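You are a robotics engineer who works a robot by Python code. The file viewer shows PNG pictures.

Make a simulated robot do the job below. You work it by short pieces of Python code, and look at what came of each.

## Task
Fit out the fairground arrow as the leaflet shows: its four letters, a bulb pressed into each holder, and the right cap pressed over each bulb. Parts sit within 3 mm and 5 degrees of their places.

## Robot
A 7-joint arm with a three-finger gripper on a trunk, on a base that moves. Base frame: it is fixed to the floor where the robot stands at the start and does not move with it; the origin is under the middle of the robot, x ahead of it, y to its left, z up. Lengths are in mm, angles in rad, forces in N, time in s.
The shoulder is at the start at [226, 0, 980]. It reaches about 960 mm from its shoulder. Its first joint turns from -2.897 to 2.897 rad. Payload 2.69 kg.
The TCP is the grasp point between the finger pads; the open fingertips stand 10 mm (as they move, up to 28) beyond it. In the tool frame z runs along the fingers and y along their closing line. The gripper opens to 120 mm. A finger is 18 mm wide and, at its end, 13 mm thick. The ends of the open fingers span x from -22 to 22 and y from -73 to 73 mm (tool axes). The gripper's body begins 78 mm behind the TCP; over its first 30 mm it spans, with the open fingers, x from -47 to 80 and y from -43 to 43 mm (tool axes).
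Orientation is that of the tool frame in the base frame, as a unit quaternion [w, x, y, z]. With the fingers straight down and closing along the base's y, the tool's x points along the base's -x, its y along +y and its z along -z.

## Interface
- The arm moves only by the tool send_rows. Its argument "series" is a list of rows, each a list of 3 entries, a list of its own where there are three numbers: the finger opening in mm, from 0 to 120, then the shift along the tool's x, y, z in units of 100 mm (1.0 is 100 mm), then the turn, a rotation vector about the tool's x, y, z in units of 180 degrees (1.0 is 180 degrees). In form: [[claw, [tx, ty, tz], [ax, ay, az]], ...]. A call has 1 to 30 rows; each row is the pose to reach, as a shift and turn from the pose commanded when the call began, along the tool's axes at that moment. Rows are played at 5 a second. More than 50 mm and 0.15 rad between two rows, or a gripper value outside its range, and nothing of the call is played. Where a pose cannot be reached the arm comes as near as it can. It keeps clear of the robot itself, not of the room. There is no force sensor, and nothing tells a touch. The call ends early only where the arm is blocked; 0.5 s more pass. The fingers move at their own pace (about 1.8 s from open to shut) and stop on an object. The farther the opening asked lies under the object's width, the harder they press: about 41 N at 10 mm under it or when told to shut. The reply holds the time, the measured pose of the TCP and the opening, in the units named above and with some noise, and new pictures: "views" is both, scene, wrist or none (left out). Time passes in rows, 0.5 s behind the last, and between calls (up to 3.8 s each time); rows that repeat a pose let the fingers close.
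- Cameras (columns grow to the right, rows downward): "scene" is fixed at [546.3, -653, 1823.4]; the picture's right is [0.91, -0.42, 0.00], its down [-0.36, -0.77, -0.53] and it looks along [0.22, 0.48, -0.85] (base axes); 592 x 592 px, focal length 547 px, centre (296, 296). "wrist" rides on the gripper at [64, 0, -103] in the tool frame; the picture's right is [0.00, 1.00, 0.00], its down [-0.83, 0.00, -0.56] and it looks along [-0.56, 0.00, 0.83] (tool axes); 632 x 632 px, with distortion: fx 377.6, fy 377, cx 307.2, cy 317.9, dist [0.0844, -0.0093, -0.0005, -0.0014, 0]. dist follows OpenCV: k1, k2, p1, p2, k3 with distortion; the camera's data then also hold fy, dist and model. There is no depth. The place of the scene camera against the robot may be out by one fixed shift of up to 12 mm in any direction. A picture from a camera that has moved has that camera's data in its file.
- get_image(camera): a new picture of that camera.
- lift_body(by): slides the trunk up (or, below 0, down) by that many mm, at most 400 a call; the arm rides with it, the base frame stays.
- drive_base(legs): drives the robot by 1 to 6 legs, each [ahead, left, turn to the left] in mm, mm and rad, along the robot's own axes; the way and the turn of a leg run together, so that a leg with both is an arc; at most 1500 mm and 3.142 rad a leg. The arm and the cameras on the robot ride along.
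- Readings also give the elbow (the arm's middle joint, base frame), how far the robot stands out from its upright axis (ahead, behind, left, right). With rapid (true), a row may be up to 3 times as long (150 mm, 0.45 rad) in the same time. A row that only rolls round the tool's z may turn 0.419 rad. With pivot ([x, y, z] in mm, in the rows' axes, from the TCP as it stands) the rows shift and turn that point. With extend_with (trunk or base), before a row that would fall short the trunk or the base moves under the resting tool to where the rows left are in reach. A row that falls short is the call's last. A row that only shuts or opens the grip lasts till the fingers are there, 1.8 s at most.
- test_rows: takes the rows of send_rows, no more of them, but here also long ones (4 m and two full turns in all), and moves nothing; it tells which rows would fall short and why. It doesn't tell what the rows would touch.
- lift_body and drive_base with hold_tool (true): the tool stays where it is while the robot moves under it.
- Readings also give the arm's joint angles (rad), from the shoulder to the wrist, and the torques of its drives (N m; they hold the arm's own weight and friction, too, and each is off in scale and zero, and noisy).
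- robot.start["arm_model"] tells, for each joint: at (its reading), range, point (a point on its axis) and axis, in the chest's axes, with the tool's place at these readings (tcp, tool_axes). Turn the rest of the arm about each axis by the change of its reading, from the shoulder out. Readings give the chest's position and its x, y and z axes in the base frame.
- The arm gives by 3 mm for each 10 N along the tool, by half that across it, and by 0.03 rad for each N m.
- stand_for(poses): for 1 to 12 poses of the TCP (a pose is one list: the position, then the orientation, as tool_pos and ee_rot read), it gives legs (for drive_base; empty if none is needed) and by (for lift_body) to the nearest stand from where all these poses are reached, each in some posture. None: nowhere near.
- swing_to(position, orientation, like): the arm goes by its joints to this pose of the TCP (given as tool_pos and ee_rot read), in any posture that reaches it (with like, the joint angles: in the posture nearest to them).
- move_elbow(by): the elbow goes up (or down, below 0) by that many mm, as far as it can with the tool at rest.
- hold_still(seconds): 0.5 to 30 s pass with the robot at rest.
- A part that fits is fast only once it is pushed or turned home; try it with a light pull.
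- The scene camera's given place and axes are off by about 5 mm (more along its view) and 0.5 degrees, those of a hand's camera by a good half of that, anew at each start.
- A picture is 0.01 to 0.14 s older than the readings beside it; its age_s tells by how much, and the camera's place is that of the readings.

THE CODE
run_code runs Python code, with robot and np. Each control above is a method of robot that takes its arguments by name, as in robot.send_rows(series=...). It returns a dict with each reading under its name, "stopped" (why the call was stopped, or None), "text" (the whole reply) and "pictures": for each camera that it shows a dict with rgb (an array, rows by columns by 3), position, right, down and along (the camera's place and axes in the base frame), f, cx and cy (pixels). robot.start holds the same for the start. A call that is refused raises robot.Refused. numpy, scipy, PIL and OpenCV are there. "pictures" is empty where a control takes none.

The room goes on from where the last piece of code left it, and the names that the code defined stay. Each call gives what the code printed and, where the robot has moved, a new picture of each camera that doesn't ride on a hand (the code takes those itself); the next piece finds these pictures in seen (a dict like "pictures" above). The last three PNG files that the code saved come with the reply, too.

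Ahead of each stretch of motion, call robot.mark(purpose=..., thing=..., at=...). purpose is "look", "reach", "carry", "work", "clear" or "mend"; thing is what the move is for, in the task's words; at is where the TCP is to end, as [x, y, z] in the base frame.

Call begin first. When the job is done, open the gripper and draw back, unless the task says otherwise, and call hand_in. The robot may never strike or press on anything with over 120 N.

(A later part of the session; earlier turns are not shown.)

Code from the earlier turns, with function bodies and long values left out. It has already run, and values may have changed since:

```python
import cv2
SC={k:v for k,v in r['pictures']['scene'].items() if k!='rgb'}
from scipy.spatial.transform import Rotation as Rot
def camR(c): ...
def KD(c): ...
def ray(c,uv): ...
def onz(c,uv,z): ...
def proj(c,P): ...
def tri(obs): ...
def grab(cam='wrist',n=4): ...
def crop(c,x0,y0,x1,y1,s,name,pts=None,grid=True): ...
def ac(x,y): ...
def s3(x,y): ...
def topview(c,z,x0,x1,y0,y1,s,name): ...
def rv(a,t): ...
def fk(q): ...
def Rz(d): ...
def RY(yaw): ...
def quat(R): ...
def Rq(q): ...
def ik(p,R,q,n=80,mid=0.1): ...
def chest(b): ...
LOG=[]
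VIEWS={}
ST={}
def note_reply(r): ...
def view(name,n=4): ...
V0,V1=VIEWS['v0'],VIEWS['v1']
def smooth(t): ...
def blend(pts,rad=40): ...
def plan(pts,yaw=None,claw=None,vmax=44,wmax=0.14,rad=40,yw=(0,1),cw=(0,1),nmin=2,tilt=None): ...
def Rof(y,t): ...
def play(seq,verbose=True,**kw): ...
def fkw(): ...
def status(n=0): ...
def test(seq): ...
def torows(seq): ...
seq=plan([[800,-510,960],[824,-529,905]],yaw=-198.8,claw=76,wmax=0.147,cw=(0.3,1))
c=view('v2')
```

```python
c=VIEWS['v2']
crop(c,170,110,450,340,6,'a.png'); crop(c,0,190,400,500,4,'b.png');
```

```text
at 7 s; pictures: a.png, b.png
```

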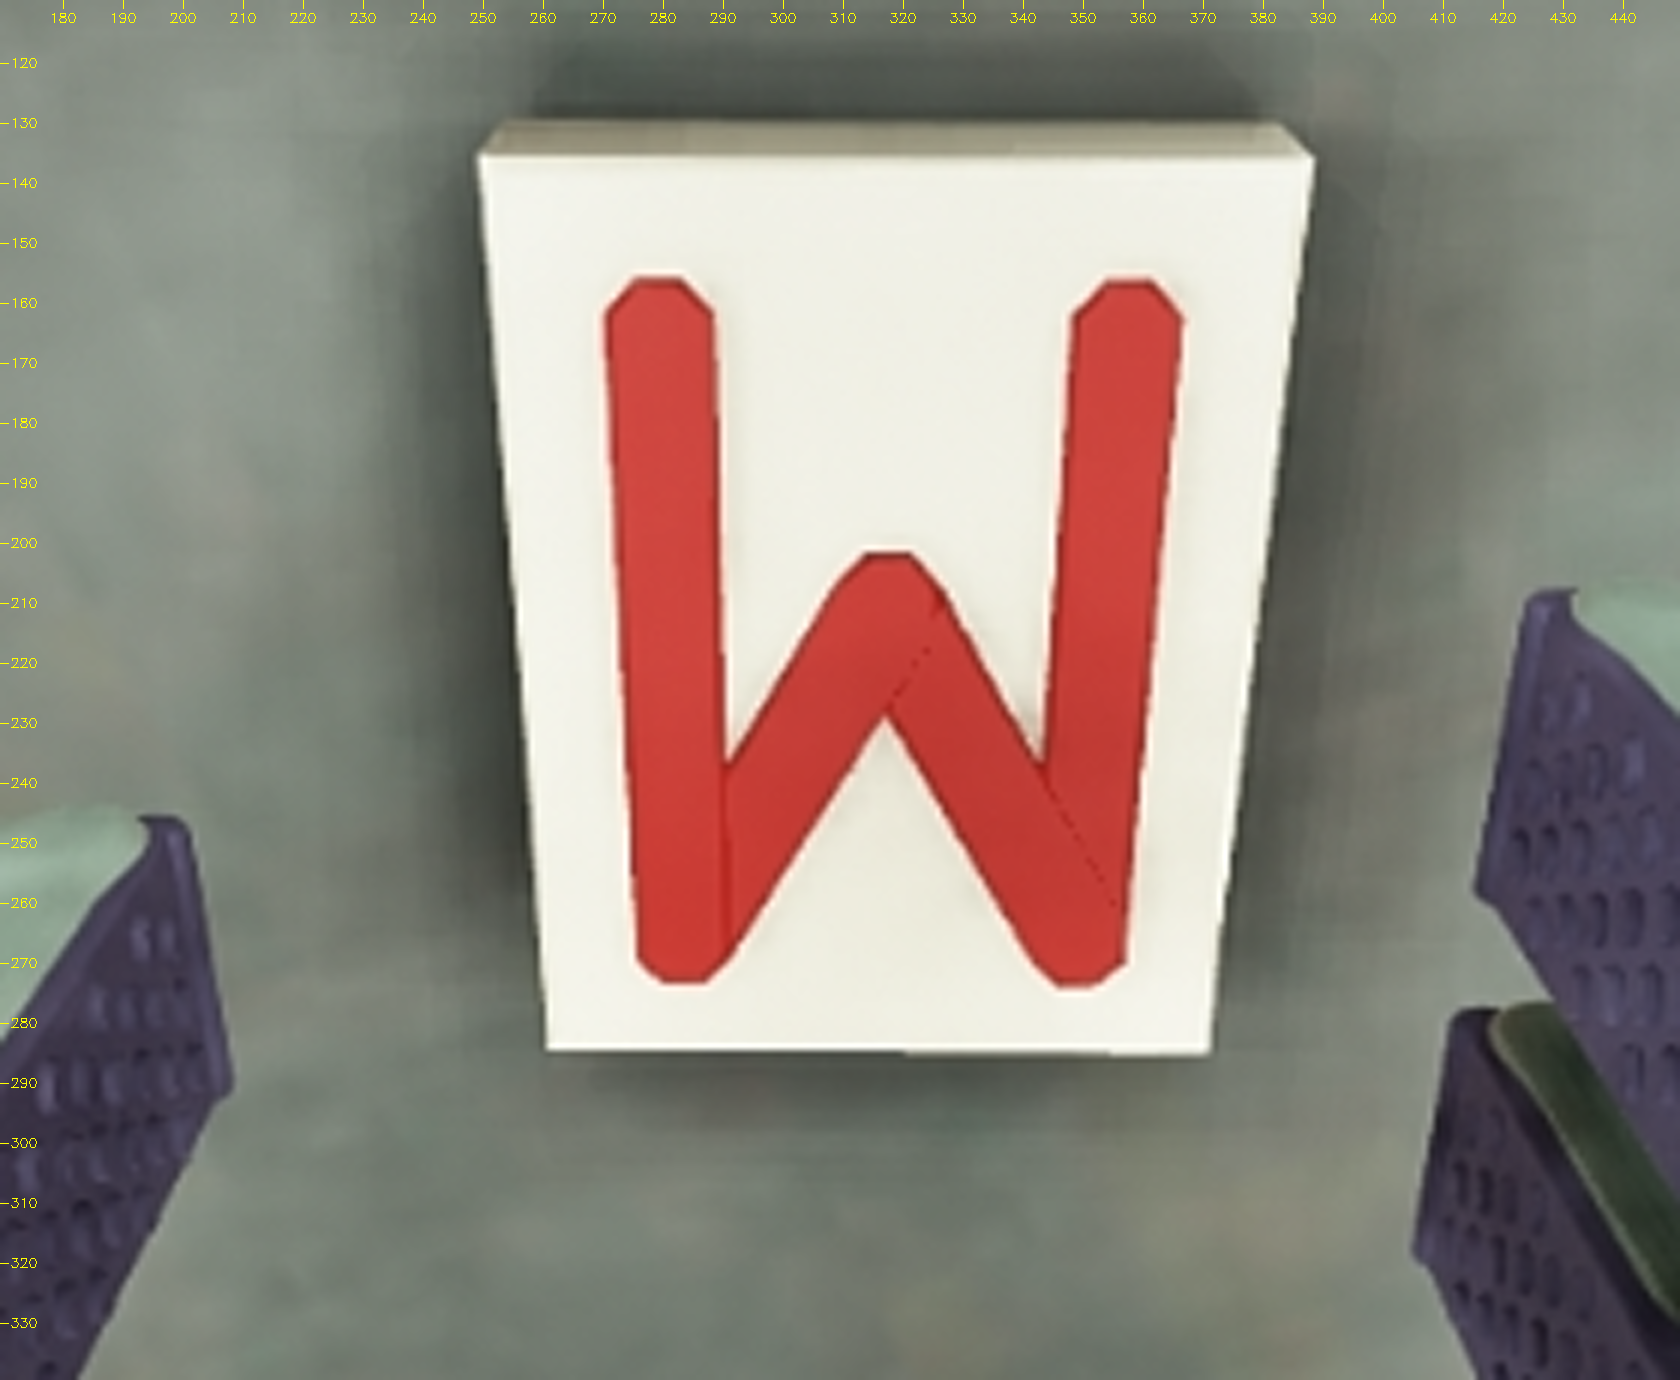

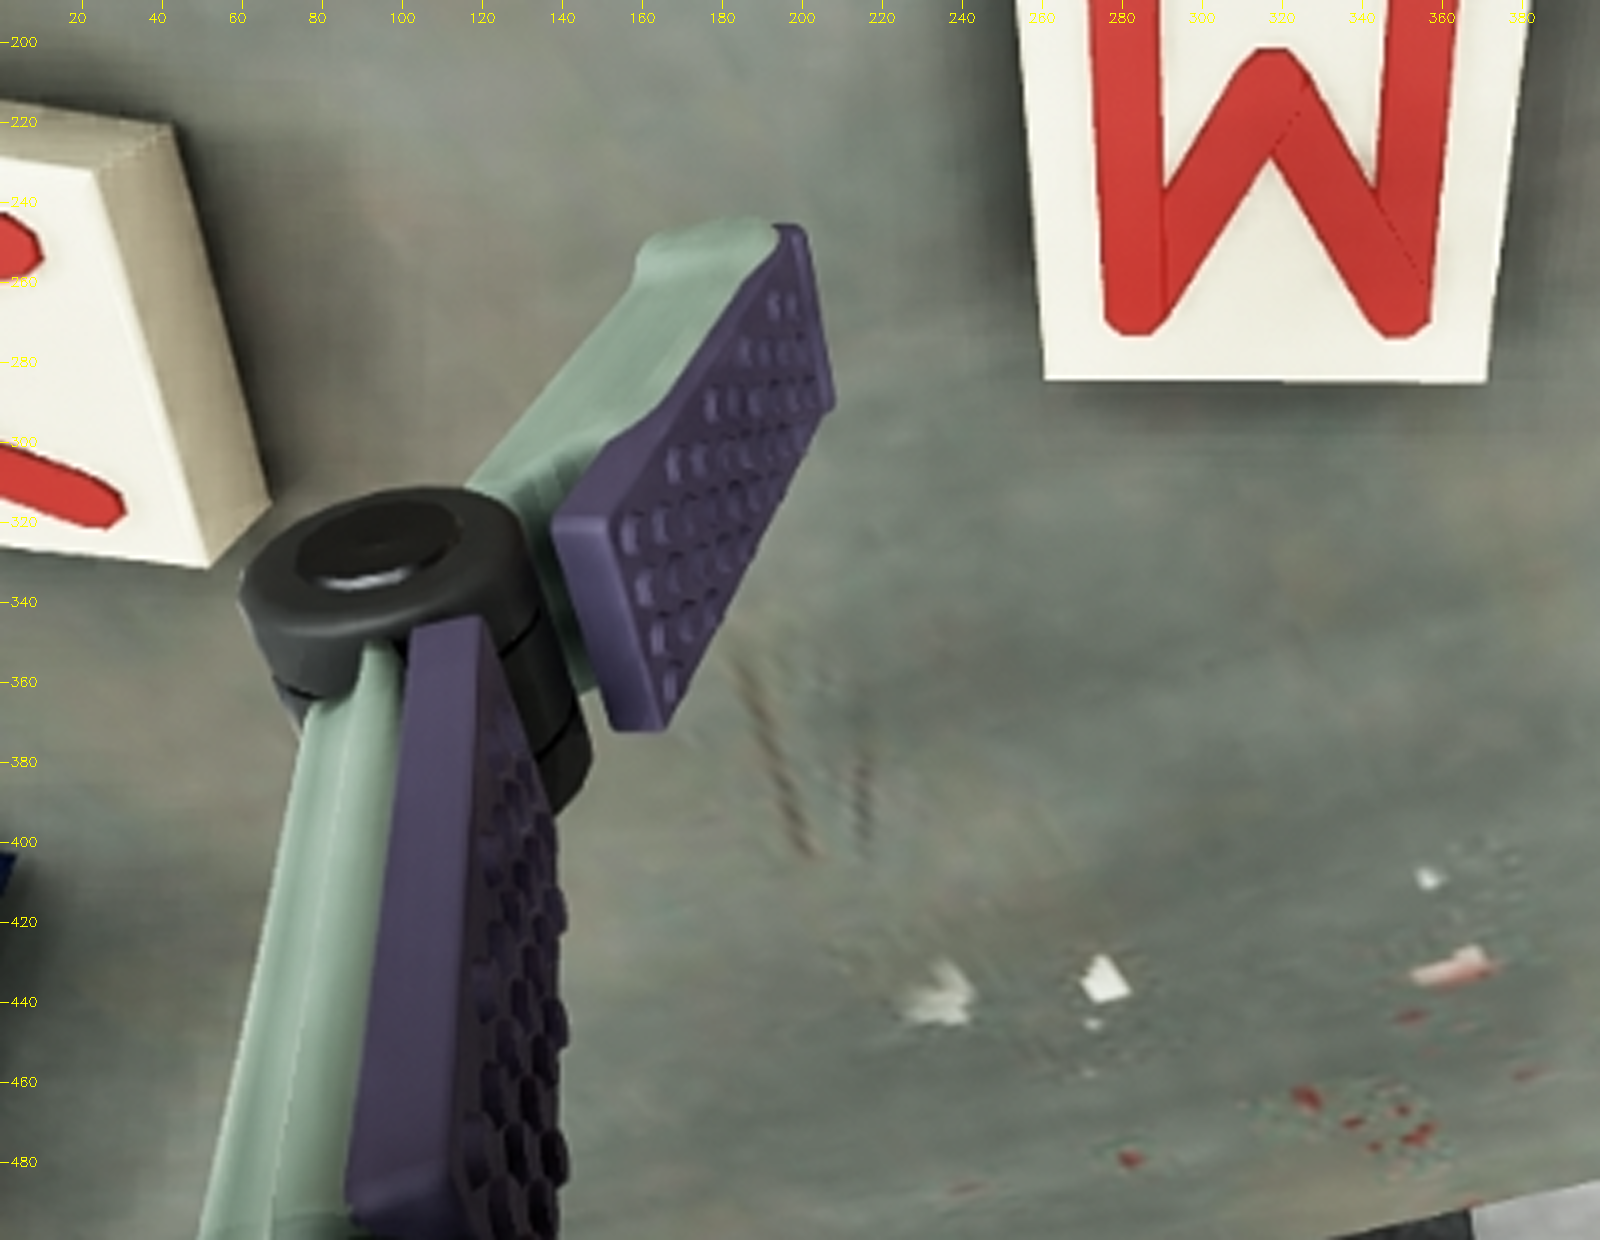

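```python
from scipy.optimize import least_squares
a_=np.arctan2(0.5557,0.8314)
RCN=np.array([[0,1,0],[-np.cos(a_),0,-np.sin(a_)],[-np.sin(a_),0,np.cos(a_)]]).T   # camera axes in tool frame
PCN=np.array([64.,0,-103])
RCG=RCN@np.eye(3); RCG=Rot.from_rotvec([0,0,-0.0058]).as_matrix()@RCN
WI={k:V0[k] for k in ['f','fy','cx','cy','dist']}
def fused(c):
    L=LOG[c['ilog']]
    Rch=np.array(L['chest axes']).T; P,R,_,_=fk(np.array(L['joint angles'])); Pf=np.array(L['chest position'])+Rch@P; Rf=Rch@R
    Rg=camR(c)@RCG.T
    Rm=Rot.from_matrix([c['R'],Rf,Rg]).mean().as_matrix()
    Pg=c['position']-Rm@PCN
    return (c['P']+Pf+Pg)/3,Rm,(c['P'],Pf,Pg),[Rot.from_matrix(X@Rm.T).as_rotvec()*1000 for X in (c['R'],Rf,Rg)]
for k in VIEWS: 
    f=fused(VIEWS[k]); print(k,f[0],[x-f[0] for x in f[2]],f[3])
def mkcam(P,R,he):
    Rc=R@Rot.from_rotvec(he[3:]/1000).as_matrix()@RCN
    return dict(WI,position=P+R@(PCN+he[:3]),right=Rc[:,0],down=Rc[:,1],along=Rc[:,2])
PAR={}; PRI={}; OBS=[]
def par(n,v,s=None,reset=False):
    if n not in PAR or reset: PAR[n]=np.atleast_1d(np.array(v,float))
    if s is not None: PRI[n]=(np.atleast_1d(np.array(v,float)),np.array(s,float))
par('he',np.zeros(6),[2.5]*3+[6]*3); par('sc',np.zeros(6),[12]*3+[9]*3)
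def addview(n):
    c=VIEWS[n]; c['Pf'],c['Rf']=fused(c)[:2]; par('V'+n,np.zeros(6),[.45]*3+[1.2]*3)
def vpose(n,p=None):
    p=p or PAR; c=VIEWS[n]; d=p['V'+n]; return c['Pf']+d[:3],Rot.from_rotvec(d[3:]/1000).as_matrix()@c['Rf']
def cam(n,p=None):
    p=p or PAR
    if n=='S':
        R=Rot.from_rotvec(p['sc'][3:]/1000).as_matrix()@camR(SC); return dict(f=SC['f'],cx=SC['cx'],cy=SC['cy'],position=SC['position']+p['sc'][:3],right=R[:,0],down=R[:,1],along=R[:,2],rgb=SC['rgb'])
    if n=='T': return mkcam(np.zeros(3),np.eye(3),p['he'])
    c=mkcam(*vpose(n,p),p['he']); c['rgb']=VIEWS[n]['rgb']; return c
def obs(v,fn,uv,s=0.5,tag=''): OBS.append((v,fn,np.array(uv,float),s,tag))
def solve(verbose=True,fixed=()):
    names=[n for n in PAR if n not in fixed]; sz=[len(PAR[n]) for n in names]; ix=np.r_[0,np.cumsum(sz)]
    def un(x): 
        p=dict(PAR); p.update({n:x[ix[i]:ix[i+1]] for i,n in enumerate(names)}); return p
    def res(x,det=False):
        p=un(x); cs={}; out=[]
        for v,fn,uv,s,tag in OBS:
            if v not in cs: cs[v]=cam(v,p)
            out.append(((proj(cs[v],fn(p))-uv)/s).ravel())
        if det: return out
        for n,(m,s) in PRI.items(): out.append((p[n]-m)/s)
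        return np.concatenate(out)
    r=least_squares(res,np.concatenate([PAR[n] for n in names]),loss='soft_l1',f_scale=2,x_scale='jac',max_nfev=40)
    PAR.update(un(r.x)); C=np.linalg.pinv(r.jac.T@r.jac); sd=np.sqrt(np.diag(C))
    SD={n:sd[ix[i]:ix[i+1]] for i,n in enumerate(names)}
    if verbose:
        for o,e in zip(OBS,res(r.x,True)):
            if np.abs(e).max()>2: print('  big',o[0],o[4],e*o[3])
        print('cost',r.cost,len(r.fun))
    return SD
def show(SD,names):
    for n in names: print(n,PAR[n],'+-',SD.get(n))
for k in VIEWS: addview(k)
par('zt',820); par('tile',[56,68,16]); par('M',[824,-529,161.2]); par('A',[850,-358,63.3])
def tc(name,u,r,top=1):
    # u: +1 up edge, r: +1 right edge
    def f(p):
        x,y,a=p[name]; w,h,t=p['tile']; a=np.radians(a); U=np.array([np.cos(a),np.sin(a)]); Rr=np.array([U[1],-U[0]])
        return np.r_[np.array([x,y])+u*h/2*U+r*w/2*Rr,p['zt'][0]+t*top]
    return f
def fl(name,v,uv):
    if name not in PAR: par(name,onz(cam(v),uv,820)[:2])
    return lambda p: np.r_[p[name],p['zt'][0]]
def fp(name,P):
    par(name,P); return lambda p:p[name]
# M : up points to -x ; right -> +y
for v,u,r,t,uv in [('v0',1,-1,1,(131,499)),('v0',1,1,1,(171.5,505)),('v0',1,-1,0,(135.3,489)),('v0',1,1,0,(175,495)),
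 ('v1',1,-1,1,(118.8,391)),('v1',1,1,1,(170.5,401.7)),('v1',-1,1,1,(162.3,438.8)),('v1',-1,-1,1,(113.7,429.8)),('v1',1,-1,0,(124.7,381.8)),('v1',1,1,0,(174,392.5)),
 ('v2',1,-1,1,(371.2,285)),('v2',1,1,1,(260.6,284.4)),('v2',-1,1,1,(249.3,135.2)),('v2',-1,-1,1,(388.6,135.6)),('v2',-1,1,0,(254,129.6)),('v2',-1,-1,0,(382.7,130)),
 ('S',1,-1,1,s3(1195,1481)),('S',1,1,1,s3(1178,1385)),('S',-1,1,1,s3(1297,1374)),('S',-1,-1,1,s3(1316,1470))]: obs(v,tc('M',u,r,t),uv,0.5 if v!='S' else .8,f'M{u}{r}{t}')
for v,u,r,t,uv in [('v1',-1,-1,1,(272,406.7)),('v1',1,-1,1,(322,424.3)),('v1',1,1,1,(301.5,450.8)),('v1',-1,1,1,(253,434.8)),('v1',-1,-1,0,(272.8,397.5)),('v1',1,-1,0,(321.5,414.7)),('v0',-1,-1,1,(255,507)),('v0',-1,-1,0,(255.3,496.3)),
 ('v2',-1,1,1,(22.7,232)),('v2',-1,-1,1,(51.7,331.5)),('v2',-1,1,0,(42.6,220.8)),('v2',-1,-1,0,(67.5,315)),
 ('S',-1,-1,1,s3(1098,1214)),('S',1,-1,1,s3(1096,1111)),('S',1,1,1,s3(1186,1113)),('S',-1,1,1,s3(1190,1217))]: obs(v,tc('A',u,r,t),uv,0.5 if v!='S' else .8,f'A{u}{r}{t}')
FL={'f1':dict(v0=(192,435),v1=(195,298.7),v2=(275.5,434.7),S=s3(952,1419)),'f1s':dict(v0=(195.8,429.5),v1=(199.6,289.7),v2=(272.7,445.3)),
'f3':dict(v0=(386.7,403),v1=(453.5,245.5)),'f4':dict(v0=(143.2,439.5),v2=(356.7,409)),'f5':dict(v0=(197.3,406.5),v1=(201.7,250.7),v2=(281.8,479.3)),'f6':dict(v0=(165.4,411.2),v1=(160,257.3),v2=(326.3,464.2)),
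'f7':dict(v0=(444.5,402),S=ac(499,1270))}
for n,d in FL.items():
    for v,uv in d.items(): obs(v,fl(n,v,uv),uv,0.6,n)
for n,P,d in [('tiptop',[765,-291,861],dict(v0=(311,505.5),v1=(346.5,393.8),S=ac(1113,1445))),('barb',[600,-50,861],dict(v0=(526,416.5),S=ac(347,1077))),('barb2',[920,-40,861],dict(v1=(539.5,485.6),S=ac(1188,713))),
 ('screw2',[652,-160,827],dict(v0=(414.3,430.2),v1=(486.5,286.7),S=ac(645,1291))),('hT5',[765,-200,875],dict(v1=(430.6,399),S=ac(990,1221))),('hT4',[840,-80,875],dict(v1=(523,448.5),S=ac(1043,879))),('hB4',[680,-90,875],dict(v0=(472,473.4),S=ac(626,1063)))]:
    f=fp(n,P)
    for v,uv in d.items(): obs(v,f,uv,0.6,n)
par('e76',20); par('pad',[9,13,0],[.7,.3,.5])
for sx,k,sy,uv in [(1,0,-1,(200.5,246.5)),(-1,0,-1,(208.5,291.5)),(1,1,1,(423.5,208.5)),(-1,1,1,(415,258.5)),(1,-1,1,(411,278.5)),(-1,-1,1,(405,319))]:
    obs('T',(lambda sx,k,sy: lambda p: np.array([k*p['pad'][1]+sx*p['pad'][0],sy*(76.2/2+p['pad'][2]),p['e76'][0]]))(sx,k,sy),uv,1.0,'tip')
SD=solve(); show(SD,['he','sc','zt','tile','M','A','e76','pad','tiptop','barb','barb2','hT5','hT4','hB4','Vv0','Vv1','Vv2'])
```

```text
v0 [ 328.03 -298.74 1050.72] [array([ 0.47, -0.66,  0.48]), array([ 0.72,  0.09, -0.71]), array([-1.19,  0.57,  0.24])] [array([-0.58, -0.64, -1.58]), array([0.36, 1.91, 1.53]), array([ 0.22, -1.27,  0.05])]
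v1 [ 536.32 -336.27 1050.18] [array([-0.62,  0.77, -0.38]), array([ 0.38, -0.68,  0.05]), array([ 0.24, -0.09,  0.33])] [array([ 0.  , -1.39,  0.23]), array([0.93, 1.57, 0.74]), array([-0.93, -0.17, -0.96])]
v2 [ 824.61 -528.49  904.79] [array([0.09, 0.09, 0.41]), array([-0.09, -0.39, -0.66]), array([-0.01,  0.3 ,  0.24])] [array([-1.26,  0.31, -0.55]), array([0.06, 0.25, 1.11]), array([ 1.2 , -0.56, -0.56])]
cost 27.554719266988567 187
he [-1.02 -0.96  0.2  -3.92 -2.73  3.24] +- [0.72 0.32 2.46 1.95 1.77 1.74]
sc [ -8.99 -12.16   4.44  -2.97   7.28  -0.24] +- [7.07 6.09 4.84 6.15 6.52 3.44]
zt [820.89] +- [2.59]
tile [56.41 68.37 15.83] +- [0.21 0.29 0.23]
M [ 825.97 -533.15  160.66] +- [0.6  0.49 0.17]
A [ 853.19 -360.74   62.34] +- [0.65 0.56 0.24]
e76 [22.79] +- [2.78]
pad [ 9.05 13.07  0.05] +- [0.18 0.19 0.38]
tiptop [ 765.5  -294.5   862.96] +- [1.44 0.68 2.85]
barb [589.66 -61.81 864.07] +- [1.84 1.62 3.09]
barb2 [920.49 -45.97 863.56] +- [2.7  2.21 3.34]
hT5 [ 762.54 -208.96  872.69] +- [1.9  1.22 3.28]
hT4 [837.29 -94.95 873.57] +- [2.28 1.87 3.27]
hB4 [ 676.5  -103.37  874.54] +- [1.83 1.3  2.95]
Vv0 [ 0.03  0.07 -0.17  0.08  0.89  0.59] +- [0.42 0.42 0.42 1.06 1.09 1.02]
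Vv1 [-0.04 -0.11  0.11 -0.36  0.45 -0.07] +- [0.4  0.38 0.38 1.05 1.07 0.96]
Vv2 [ 0.03  0.05  0.05  0.05  1.82 -0.5 ] +- [0.44 0.43 0.41 1.14 1.45 1.06]
at 7 s; pictures: none, as the robot has not moved
```

```python
def offs(n):
    P,R=vpose(n); c=VIEWS[n]; return P-c['Pc'],Rot.from_matrix(R@c['Rc'].T).as_rotvec()
print(offs('v2'))
def grip(g,n=1):
    return [(float(g),ST['Pc'].copy(),ST['yaw'],ST['tilt'].copy())]*n
def then_grip(seq,g):
    l=seq[-1]; return seq+[(float(g),l[1],l[2],l[3])]
o,w=offs('v2')
tgt=np.r_[PAR['M'][:2],PAR['zt'][0]+9+26]-o
seq=then_grip(plan([tgt],yaw=PAR['M'][2]-360,vmax=20),46)
robot.mark(purpose='reach',thing='letter M',at=list(map(float,tgt)))
play(seq)
c=view('v3'); addview('v3'); crop(c,120,130,520,450,4,'a.png');
```

```text
(array([ 0.64,  0.56, -0.16]), array([ 0.,  0., -0.]))
[5 rows] t=9.3 cmd [ 825.34 -533.71  856.06] -199.3 meas-cmd [0.36 0.21 0.24] fk-cmd [ 0.47 -0.27 -0.61] rot mrad [-1.97  0.34  1.95] g 55.8 
    q [ 0.32  1.7   1.45  1.16 -1.64 -1.73  1.99] tau [ 0.31 23.57 -5.48 -0.04  0.02 -0.02 -0.02] chest [334.6 -38.8 980.5]
at 9 s; pictures: scene, a.png
```

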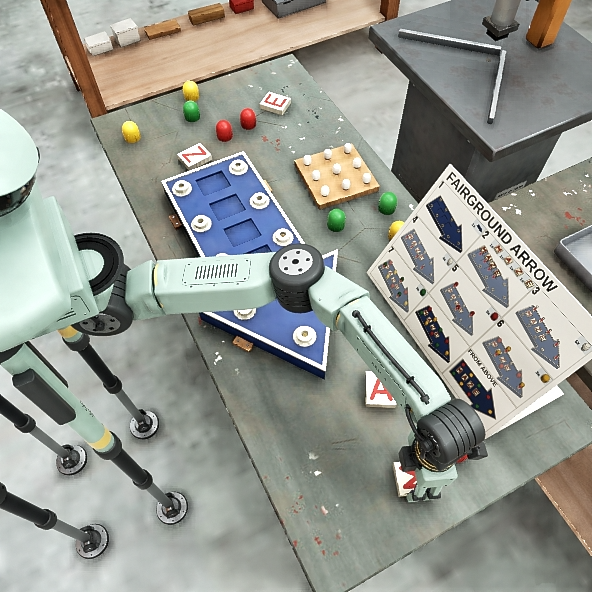

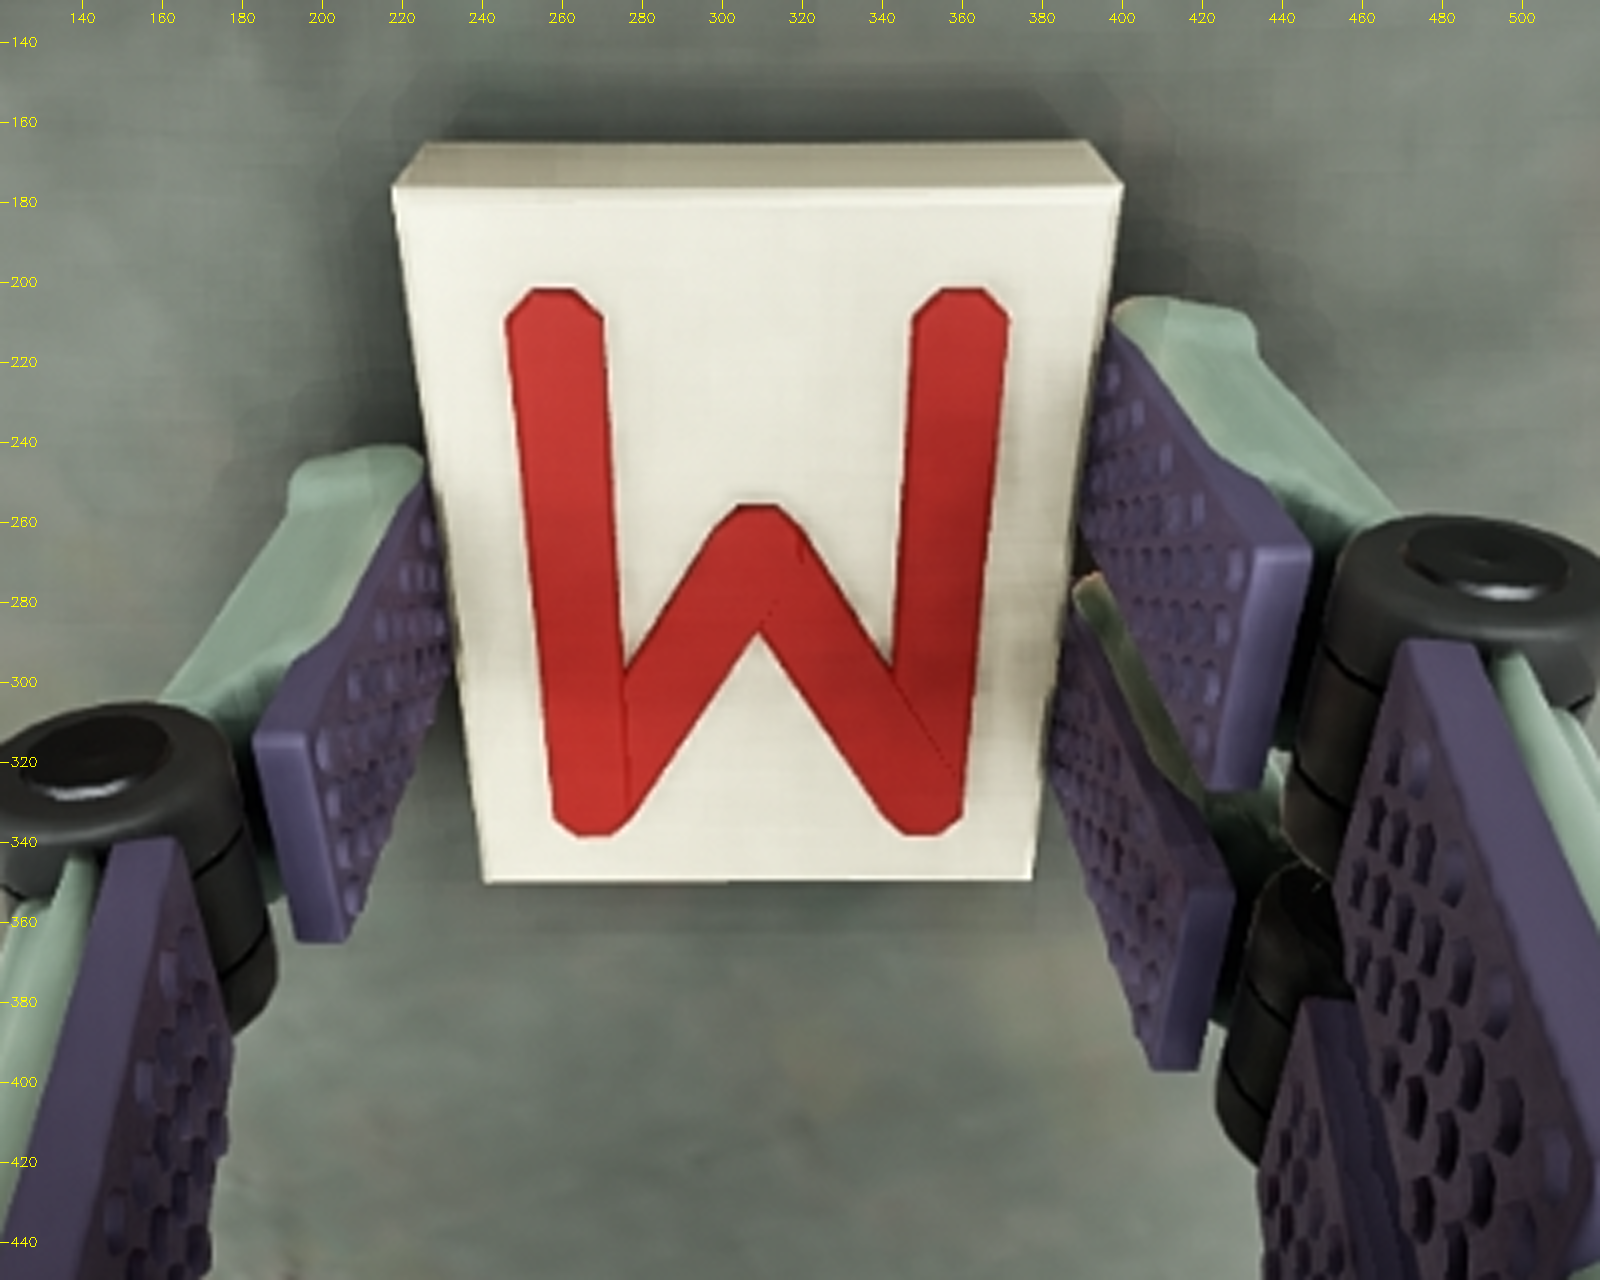

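```python
from scipy.ndimage import map_coordinates, gaussian_filter
def edgepts(im,P,N,R=3.0,sign=0,ch=None):
    """subpixel edge along normals N at points P. sign=+1: brighter along N"""
    g=im.astype(float)
    t=np.arange(-R-1,R+1.01,0.25)
    X=P[:,None,:]+N[:,None,:]*t[None,:,None]
    if ch is None: ch=np.array([1,1,1])/3
    gg=g@np.array(ch,float)
    v=map_coordinates(gg,[X[...,1],X[...,0]],order=3,mode='nearest',prefilter=True)
    d=(v[:,4:]-v[:,:-4]); tt=t[2:-2]
    d=d*sign if sign else np.abs(d)
    i=d[:,2:-2].argmax(1)+2; k=np.arange(len(P))
    a,b,c=d[k,i-2],d[k,i],d[k,i+2]
    den=a-2*b+c; off=np.where(den<-1e-6,0.5*(a-c)/np.where(den<-1e-6,den,-1),0)*0.5
    off=np.clip(off,-.5,.5)
    return P+N*(tt[i]+off)[:,None],b
def und(c,uv):
    K,D=KD(c); return cv2.undistortPointsIter(np.array(uv,float).reshape(-1,1,2),K,D,None,None,(3,50,1e-10)).reshape(-1,2)
def red(c,n):
    return proj(dict(c,position=np.zeros(3),right=[1,0,0],down=[0,1,0],along=[0,0,1]),np.c_[n,np.ones(len(n))])
def quadfit(c,Q,R=3,sign=0,ch=None,its=2,lo=.08,hi=.92):
    Q=np.array(Q,float)
    for it in range(its):
        n=und(c,Q); lines=[]; cen=Q.mean(0)
        for i in range(4):
            a,b=n[i],n[(i+1)%4]; P=red(c,a+(b-a)*np.linspace(lo,hi,30)[:,None])
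            d=Q[(i+1)%4]-Q[i]; N=np.array([d[1],-d[0]])/np.linalg.norm(d)
            if N@(cen-Q[i])<0: N=-N   # inward
            E,s=edgepts(c['rgb'],P,np.tile(N,(len(P),1)),R if it==0 else 1.5,sign[i] if np.ndim(sign) else sign,ch)
            e=und(c,E)*400
            vx,vy,x0,y0=cv2.fitLine(e.astype(np.float32),cv2.DIST_WELSCH,0.3,.001,.001).ravel()
            lines.append(np.cross([x0,y0,1],[x0+vx,y0+vy,1]))
        X=np.array([np.cross(lines[i-1],lines[i]) for i in range(4)]); Q=red(c,X[:,:2]/X[:,2:]/400)
    return Q
def tile_in_hand(c,Q):
    # Q: image TL,TR,BR,BL of the top face -> x,y,z(top) in tool frame, yaw about tool z; and full PnP tilt
    T=cam('T'); w,h,t=PAR['tile']; L=np.array([[h/2,-w/2,0],[h/2,w/2,0],[-h/2,w/2,0],[-h/2,-w/2,0]])
    f=lambda x:(proj(T,x[:3]+L@Rot.from_rotvec(np.r_[x[4:],x[3]] if len(x)>4 else [0,0,x[3]]).as_matrix().T)-Q).ravel()
    r=least_squares(f,[0,0,19,0]); r2=least_squares(f,np.r_[r.x,0,0])
    return r.x[:3],np.degrees(r.x[3]),np.abs(r.fun).max(),r2.x[:3],np.degrees(r2.x[3:]),np.abs(r2.fun).max()
c=cam('v3'); Q=quadfit(c,[(217.5,176),(400.5,175.5),(377.3,349.3),(240.5,350)],sign=1); print(Q); print(tile_in_hand(c,Q))
print(quadfit(cam('v2'),[(249.3,135.2),(388.6,135.6),(371.2,285),(260.6,284.4)],sign=1))
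S=cam('S')
hs=dict(hT1=(587,208),hT2=(716,407),hT3=(856,626),hT4=(1043,879),hT5=(990,1221),hB1=(248,331),hB2=(364,542),hB3=(492,776),hB4=(626,1063))
for k,u in hs.items(): print(k,onz(S,ac(*u),874))
pk=dict(p1=[(331,302),(488,240),(548,333),(390,396)],p2=[(414,443),(575,380),(638,476),(475,544)],p3=[(502,596),(666,528),(731,630),(566,700)],p4=[(594,758),(762,684),(833,795),(663,870)])
for k,u in pk.items():
    Q=onz(S,np.array([ac(*x) for x in u]),860); print(k,Q.mean(0),np.linalg.norm(Q-np.roll(Q,1,0),axis=1))
```

```text
[[217.4  176.15]
 [400.06 175.82]
 [376.79 349.54]
 [240.45 349.87]]
(array([-0.87, -0.11, 19.64]), np.float64(0.11966201634144037), np.float64(0.3367946913407991), array([-0.93, -0.12, 19.83]), array([ 0.11, -0.09, -0.42]), np.float64(0.2073347167293491))
[[249.13 135.03]
 [388.63 135.52]
 [370.66 284.95]
 [260.88 284.32]]
hT1 [813.35 276.13 874.  ]
hT2 [818.96 155.75 874.  ]
hT3 [823.94  34.97 874.  ]
hT4 [837.18 -95.46 874.  ]
hT5 [ 762.2 -209.9  874. ]
hB1 [668.   270.69 874.  ]
hB2 [673.14 150.12 874.  ]
hB3 [678.12  28.36 874.  ]
hB4 [ 676.58 -102.98  874.  ]
p1 [741.65 258.91 860.  ] [57.61 69.38 58.09 68.54]
p2 [745.75 174.12 860.  ] [57.76 68.86 56.59 69.16]
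p3 [749.39  89.29 860.  ] [56.   68.72 56.09 68.01]
p4 [752.97   4.4  860.  ] [56.45 68.99 57.23 68.3 ]
at 9 s; pictures: none, as the robot has not moved
```

```python
def go(seq,check=True,**kw):
    if check:
        t=test(seq)
        if 'every row is in reach' not in t: print('TEST',t); raise RuntimeError('reach')
    return play(seq,**kw)
Pc=ST['Pc']
seq=plan([Pc+[0,0,85],[741,259,945],[741,259,912]],yaw=2.5,wmax=0.147,vmax=47,rad=50,yw=(0.04,1))
print(len(seq))
robot.mark(purpose='carry',thing='letter M',at=[741,259,888])
go(seq)
c=view('v4'); addview('v4'); crop(c,0,0,632,520,2.5,'a.png');
```

```text
26
[26 rows] t=15.0 cmd [741. 259. 912.] 2.5 meas-cmd [-0.3 -2.  -0.3] fk-cmd [ 1.02 -0.61 -0.81] rot mrad [-0.04  2.   -1.64] g 55.8 
    q [-1.81  1.87  1.31  1.97 -1.94 -1.69 -0.26] tau [ 1.04 15.68 -5.9  -2.37  0.08  0.05 -0.06] chest [334.8 -38.1 979.3]
at 15 s; pictures: scene, a.png
```

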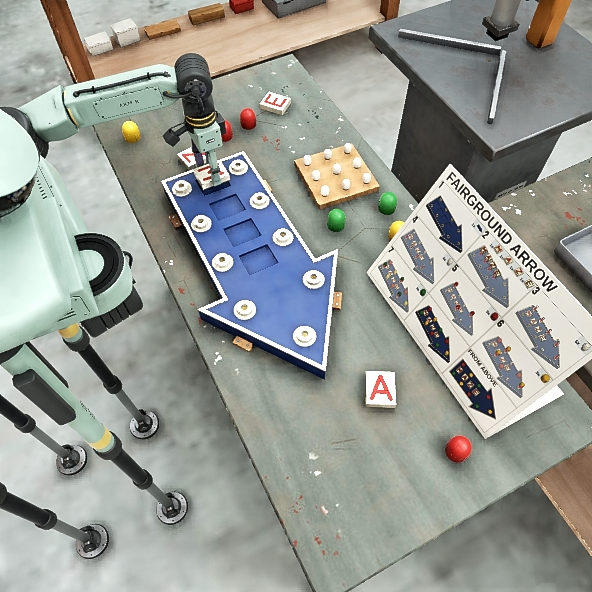

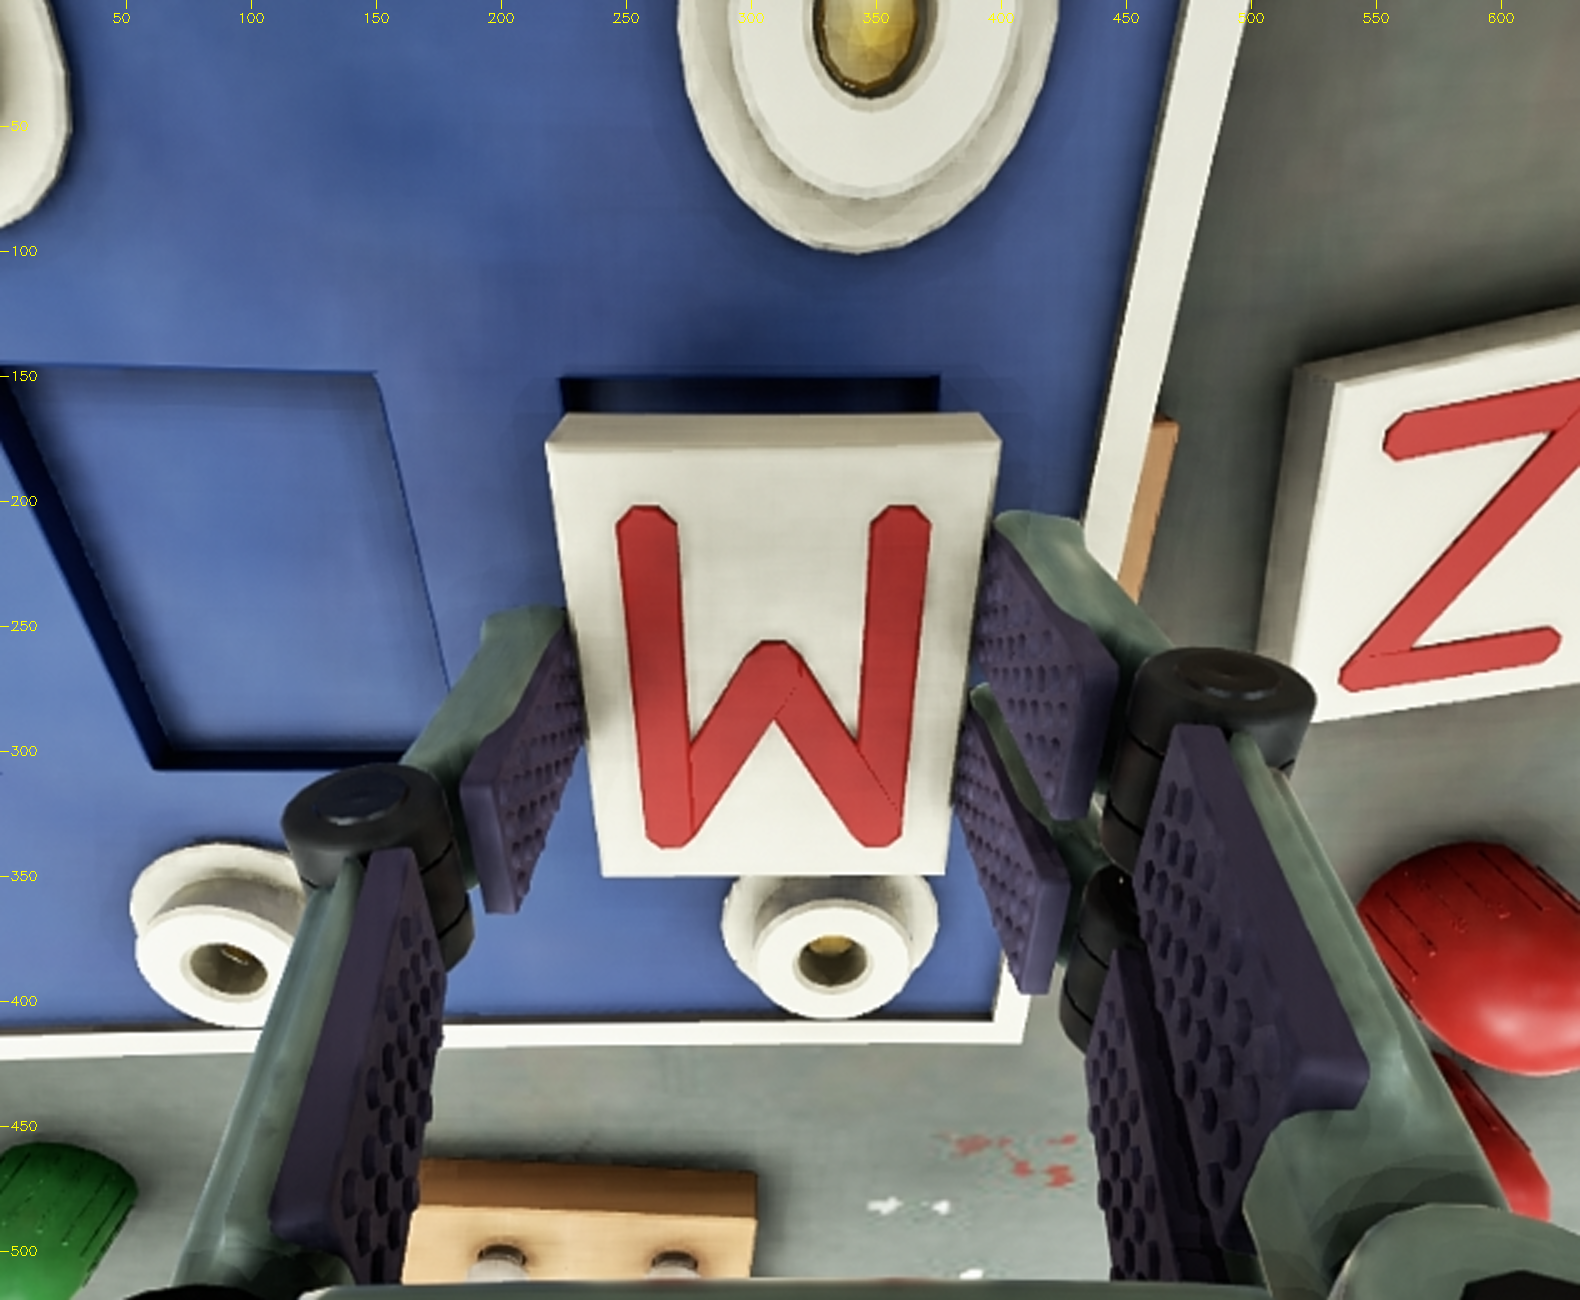

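```python
c=cam('v4')
g=(255*(c['rgb']/255.)**0.6).astype(np.uint8)
crop(g,0,130,400,330,4.5,'a.png'); crop(c,40,320,420,430,4.5,'b.png'); crop(c,250,0,510,130,6,'c.png');
Q=quadfit(c,[(217.5,176),(400.5,175.5),(377.3,349.3),(240.5,350)],sign=1); print(Q); print(tile_in_hand(c,Q))
```

```text
[[217.92 181.07]
 [397.99 176.22]
 [375.44 349.4 ]
 [240.75 350.29]]
(array([-1.97, -0.28, 20.92]), np.float64(-0.35189365262141986), np.float64(1.723096379153418), array([-2.01, -0.22, 21.07]), array([-0.2 ,  0.87, -0.35]), np.float64(1.4804396652260436))
at 15 s; pictures: a.png, b.png, c.png
```

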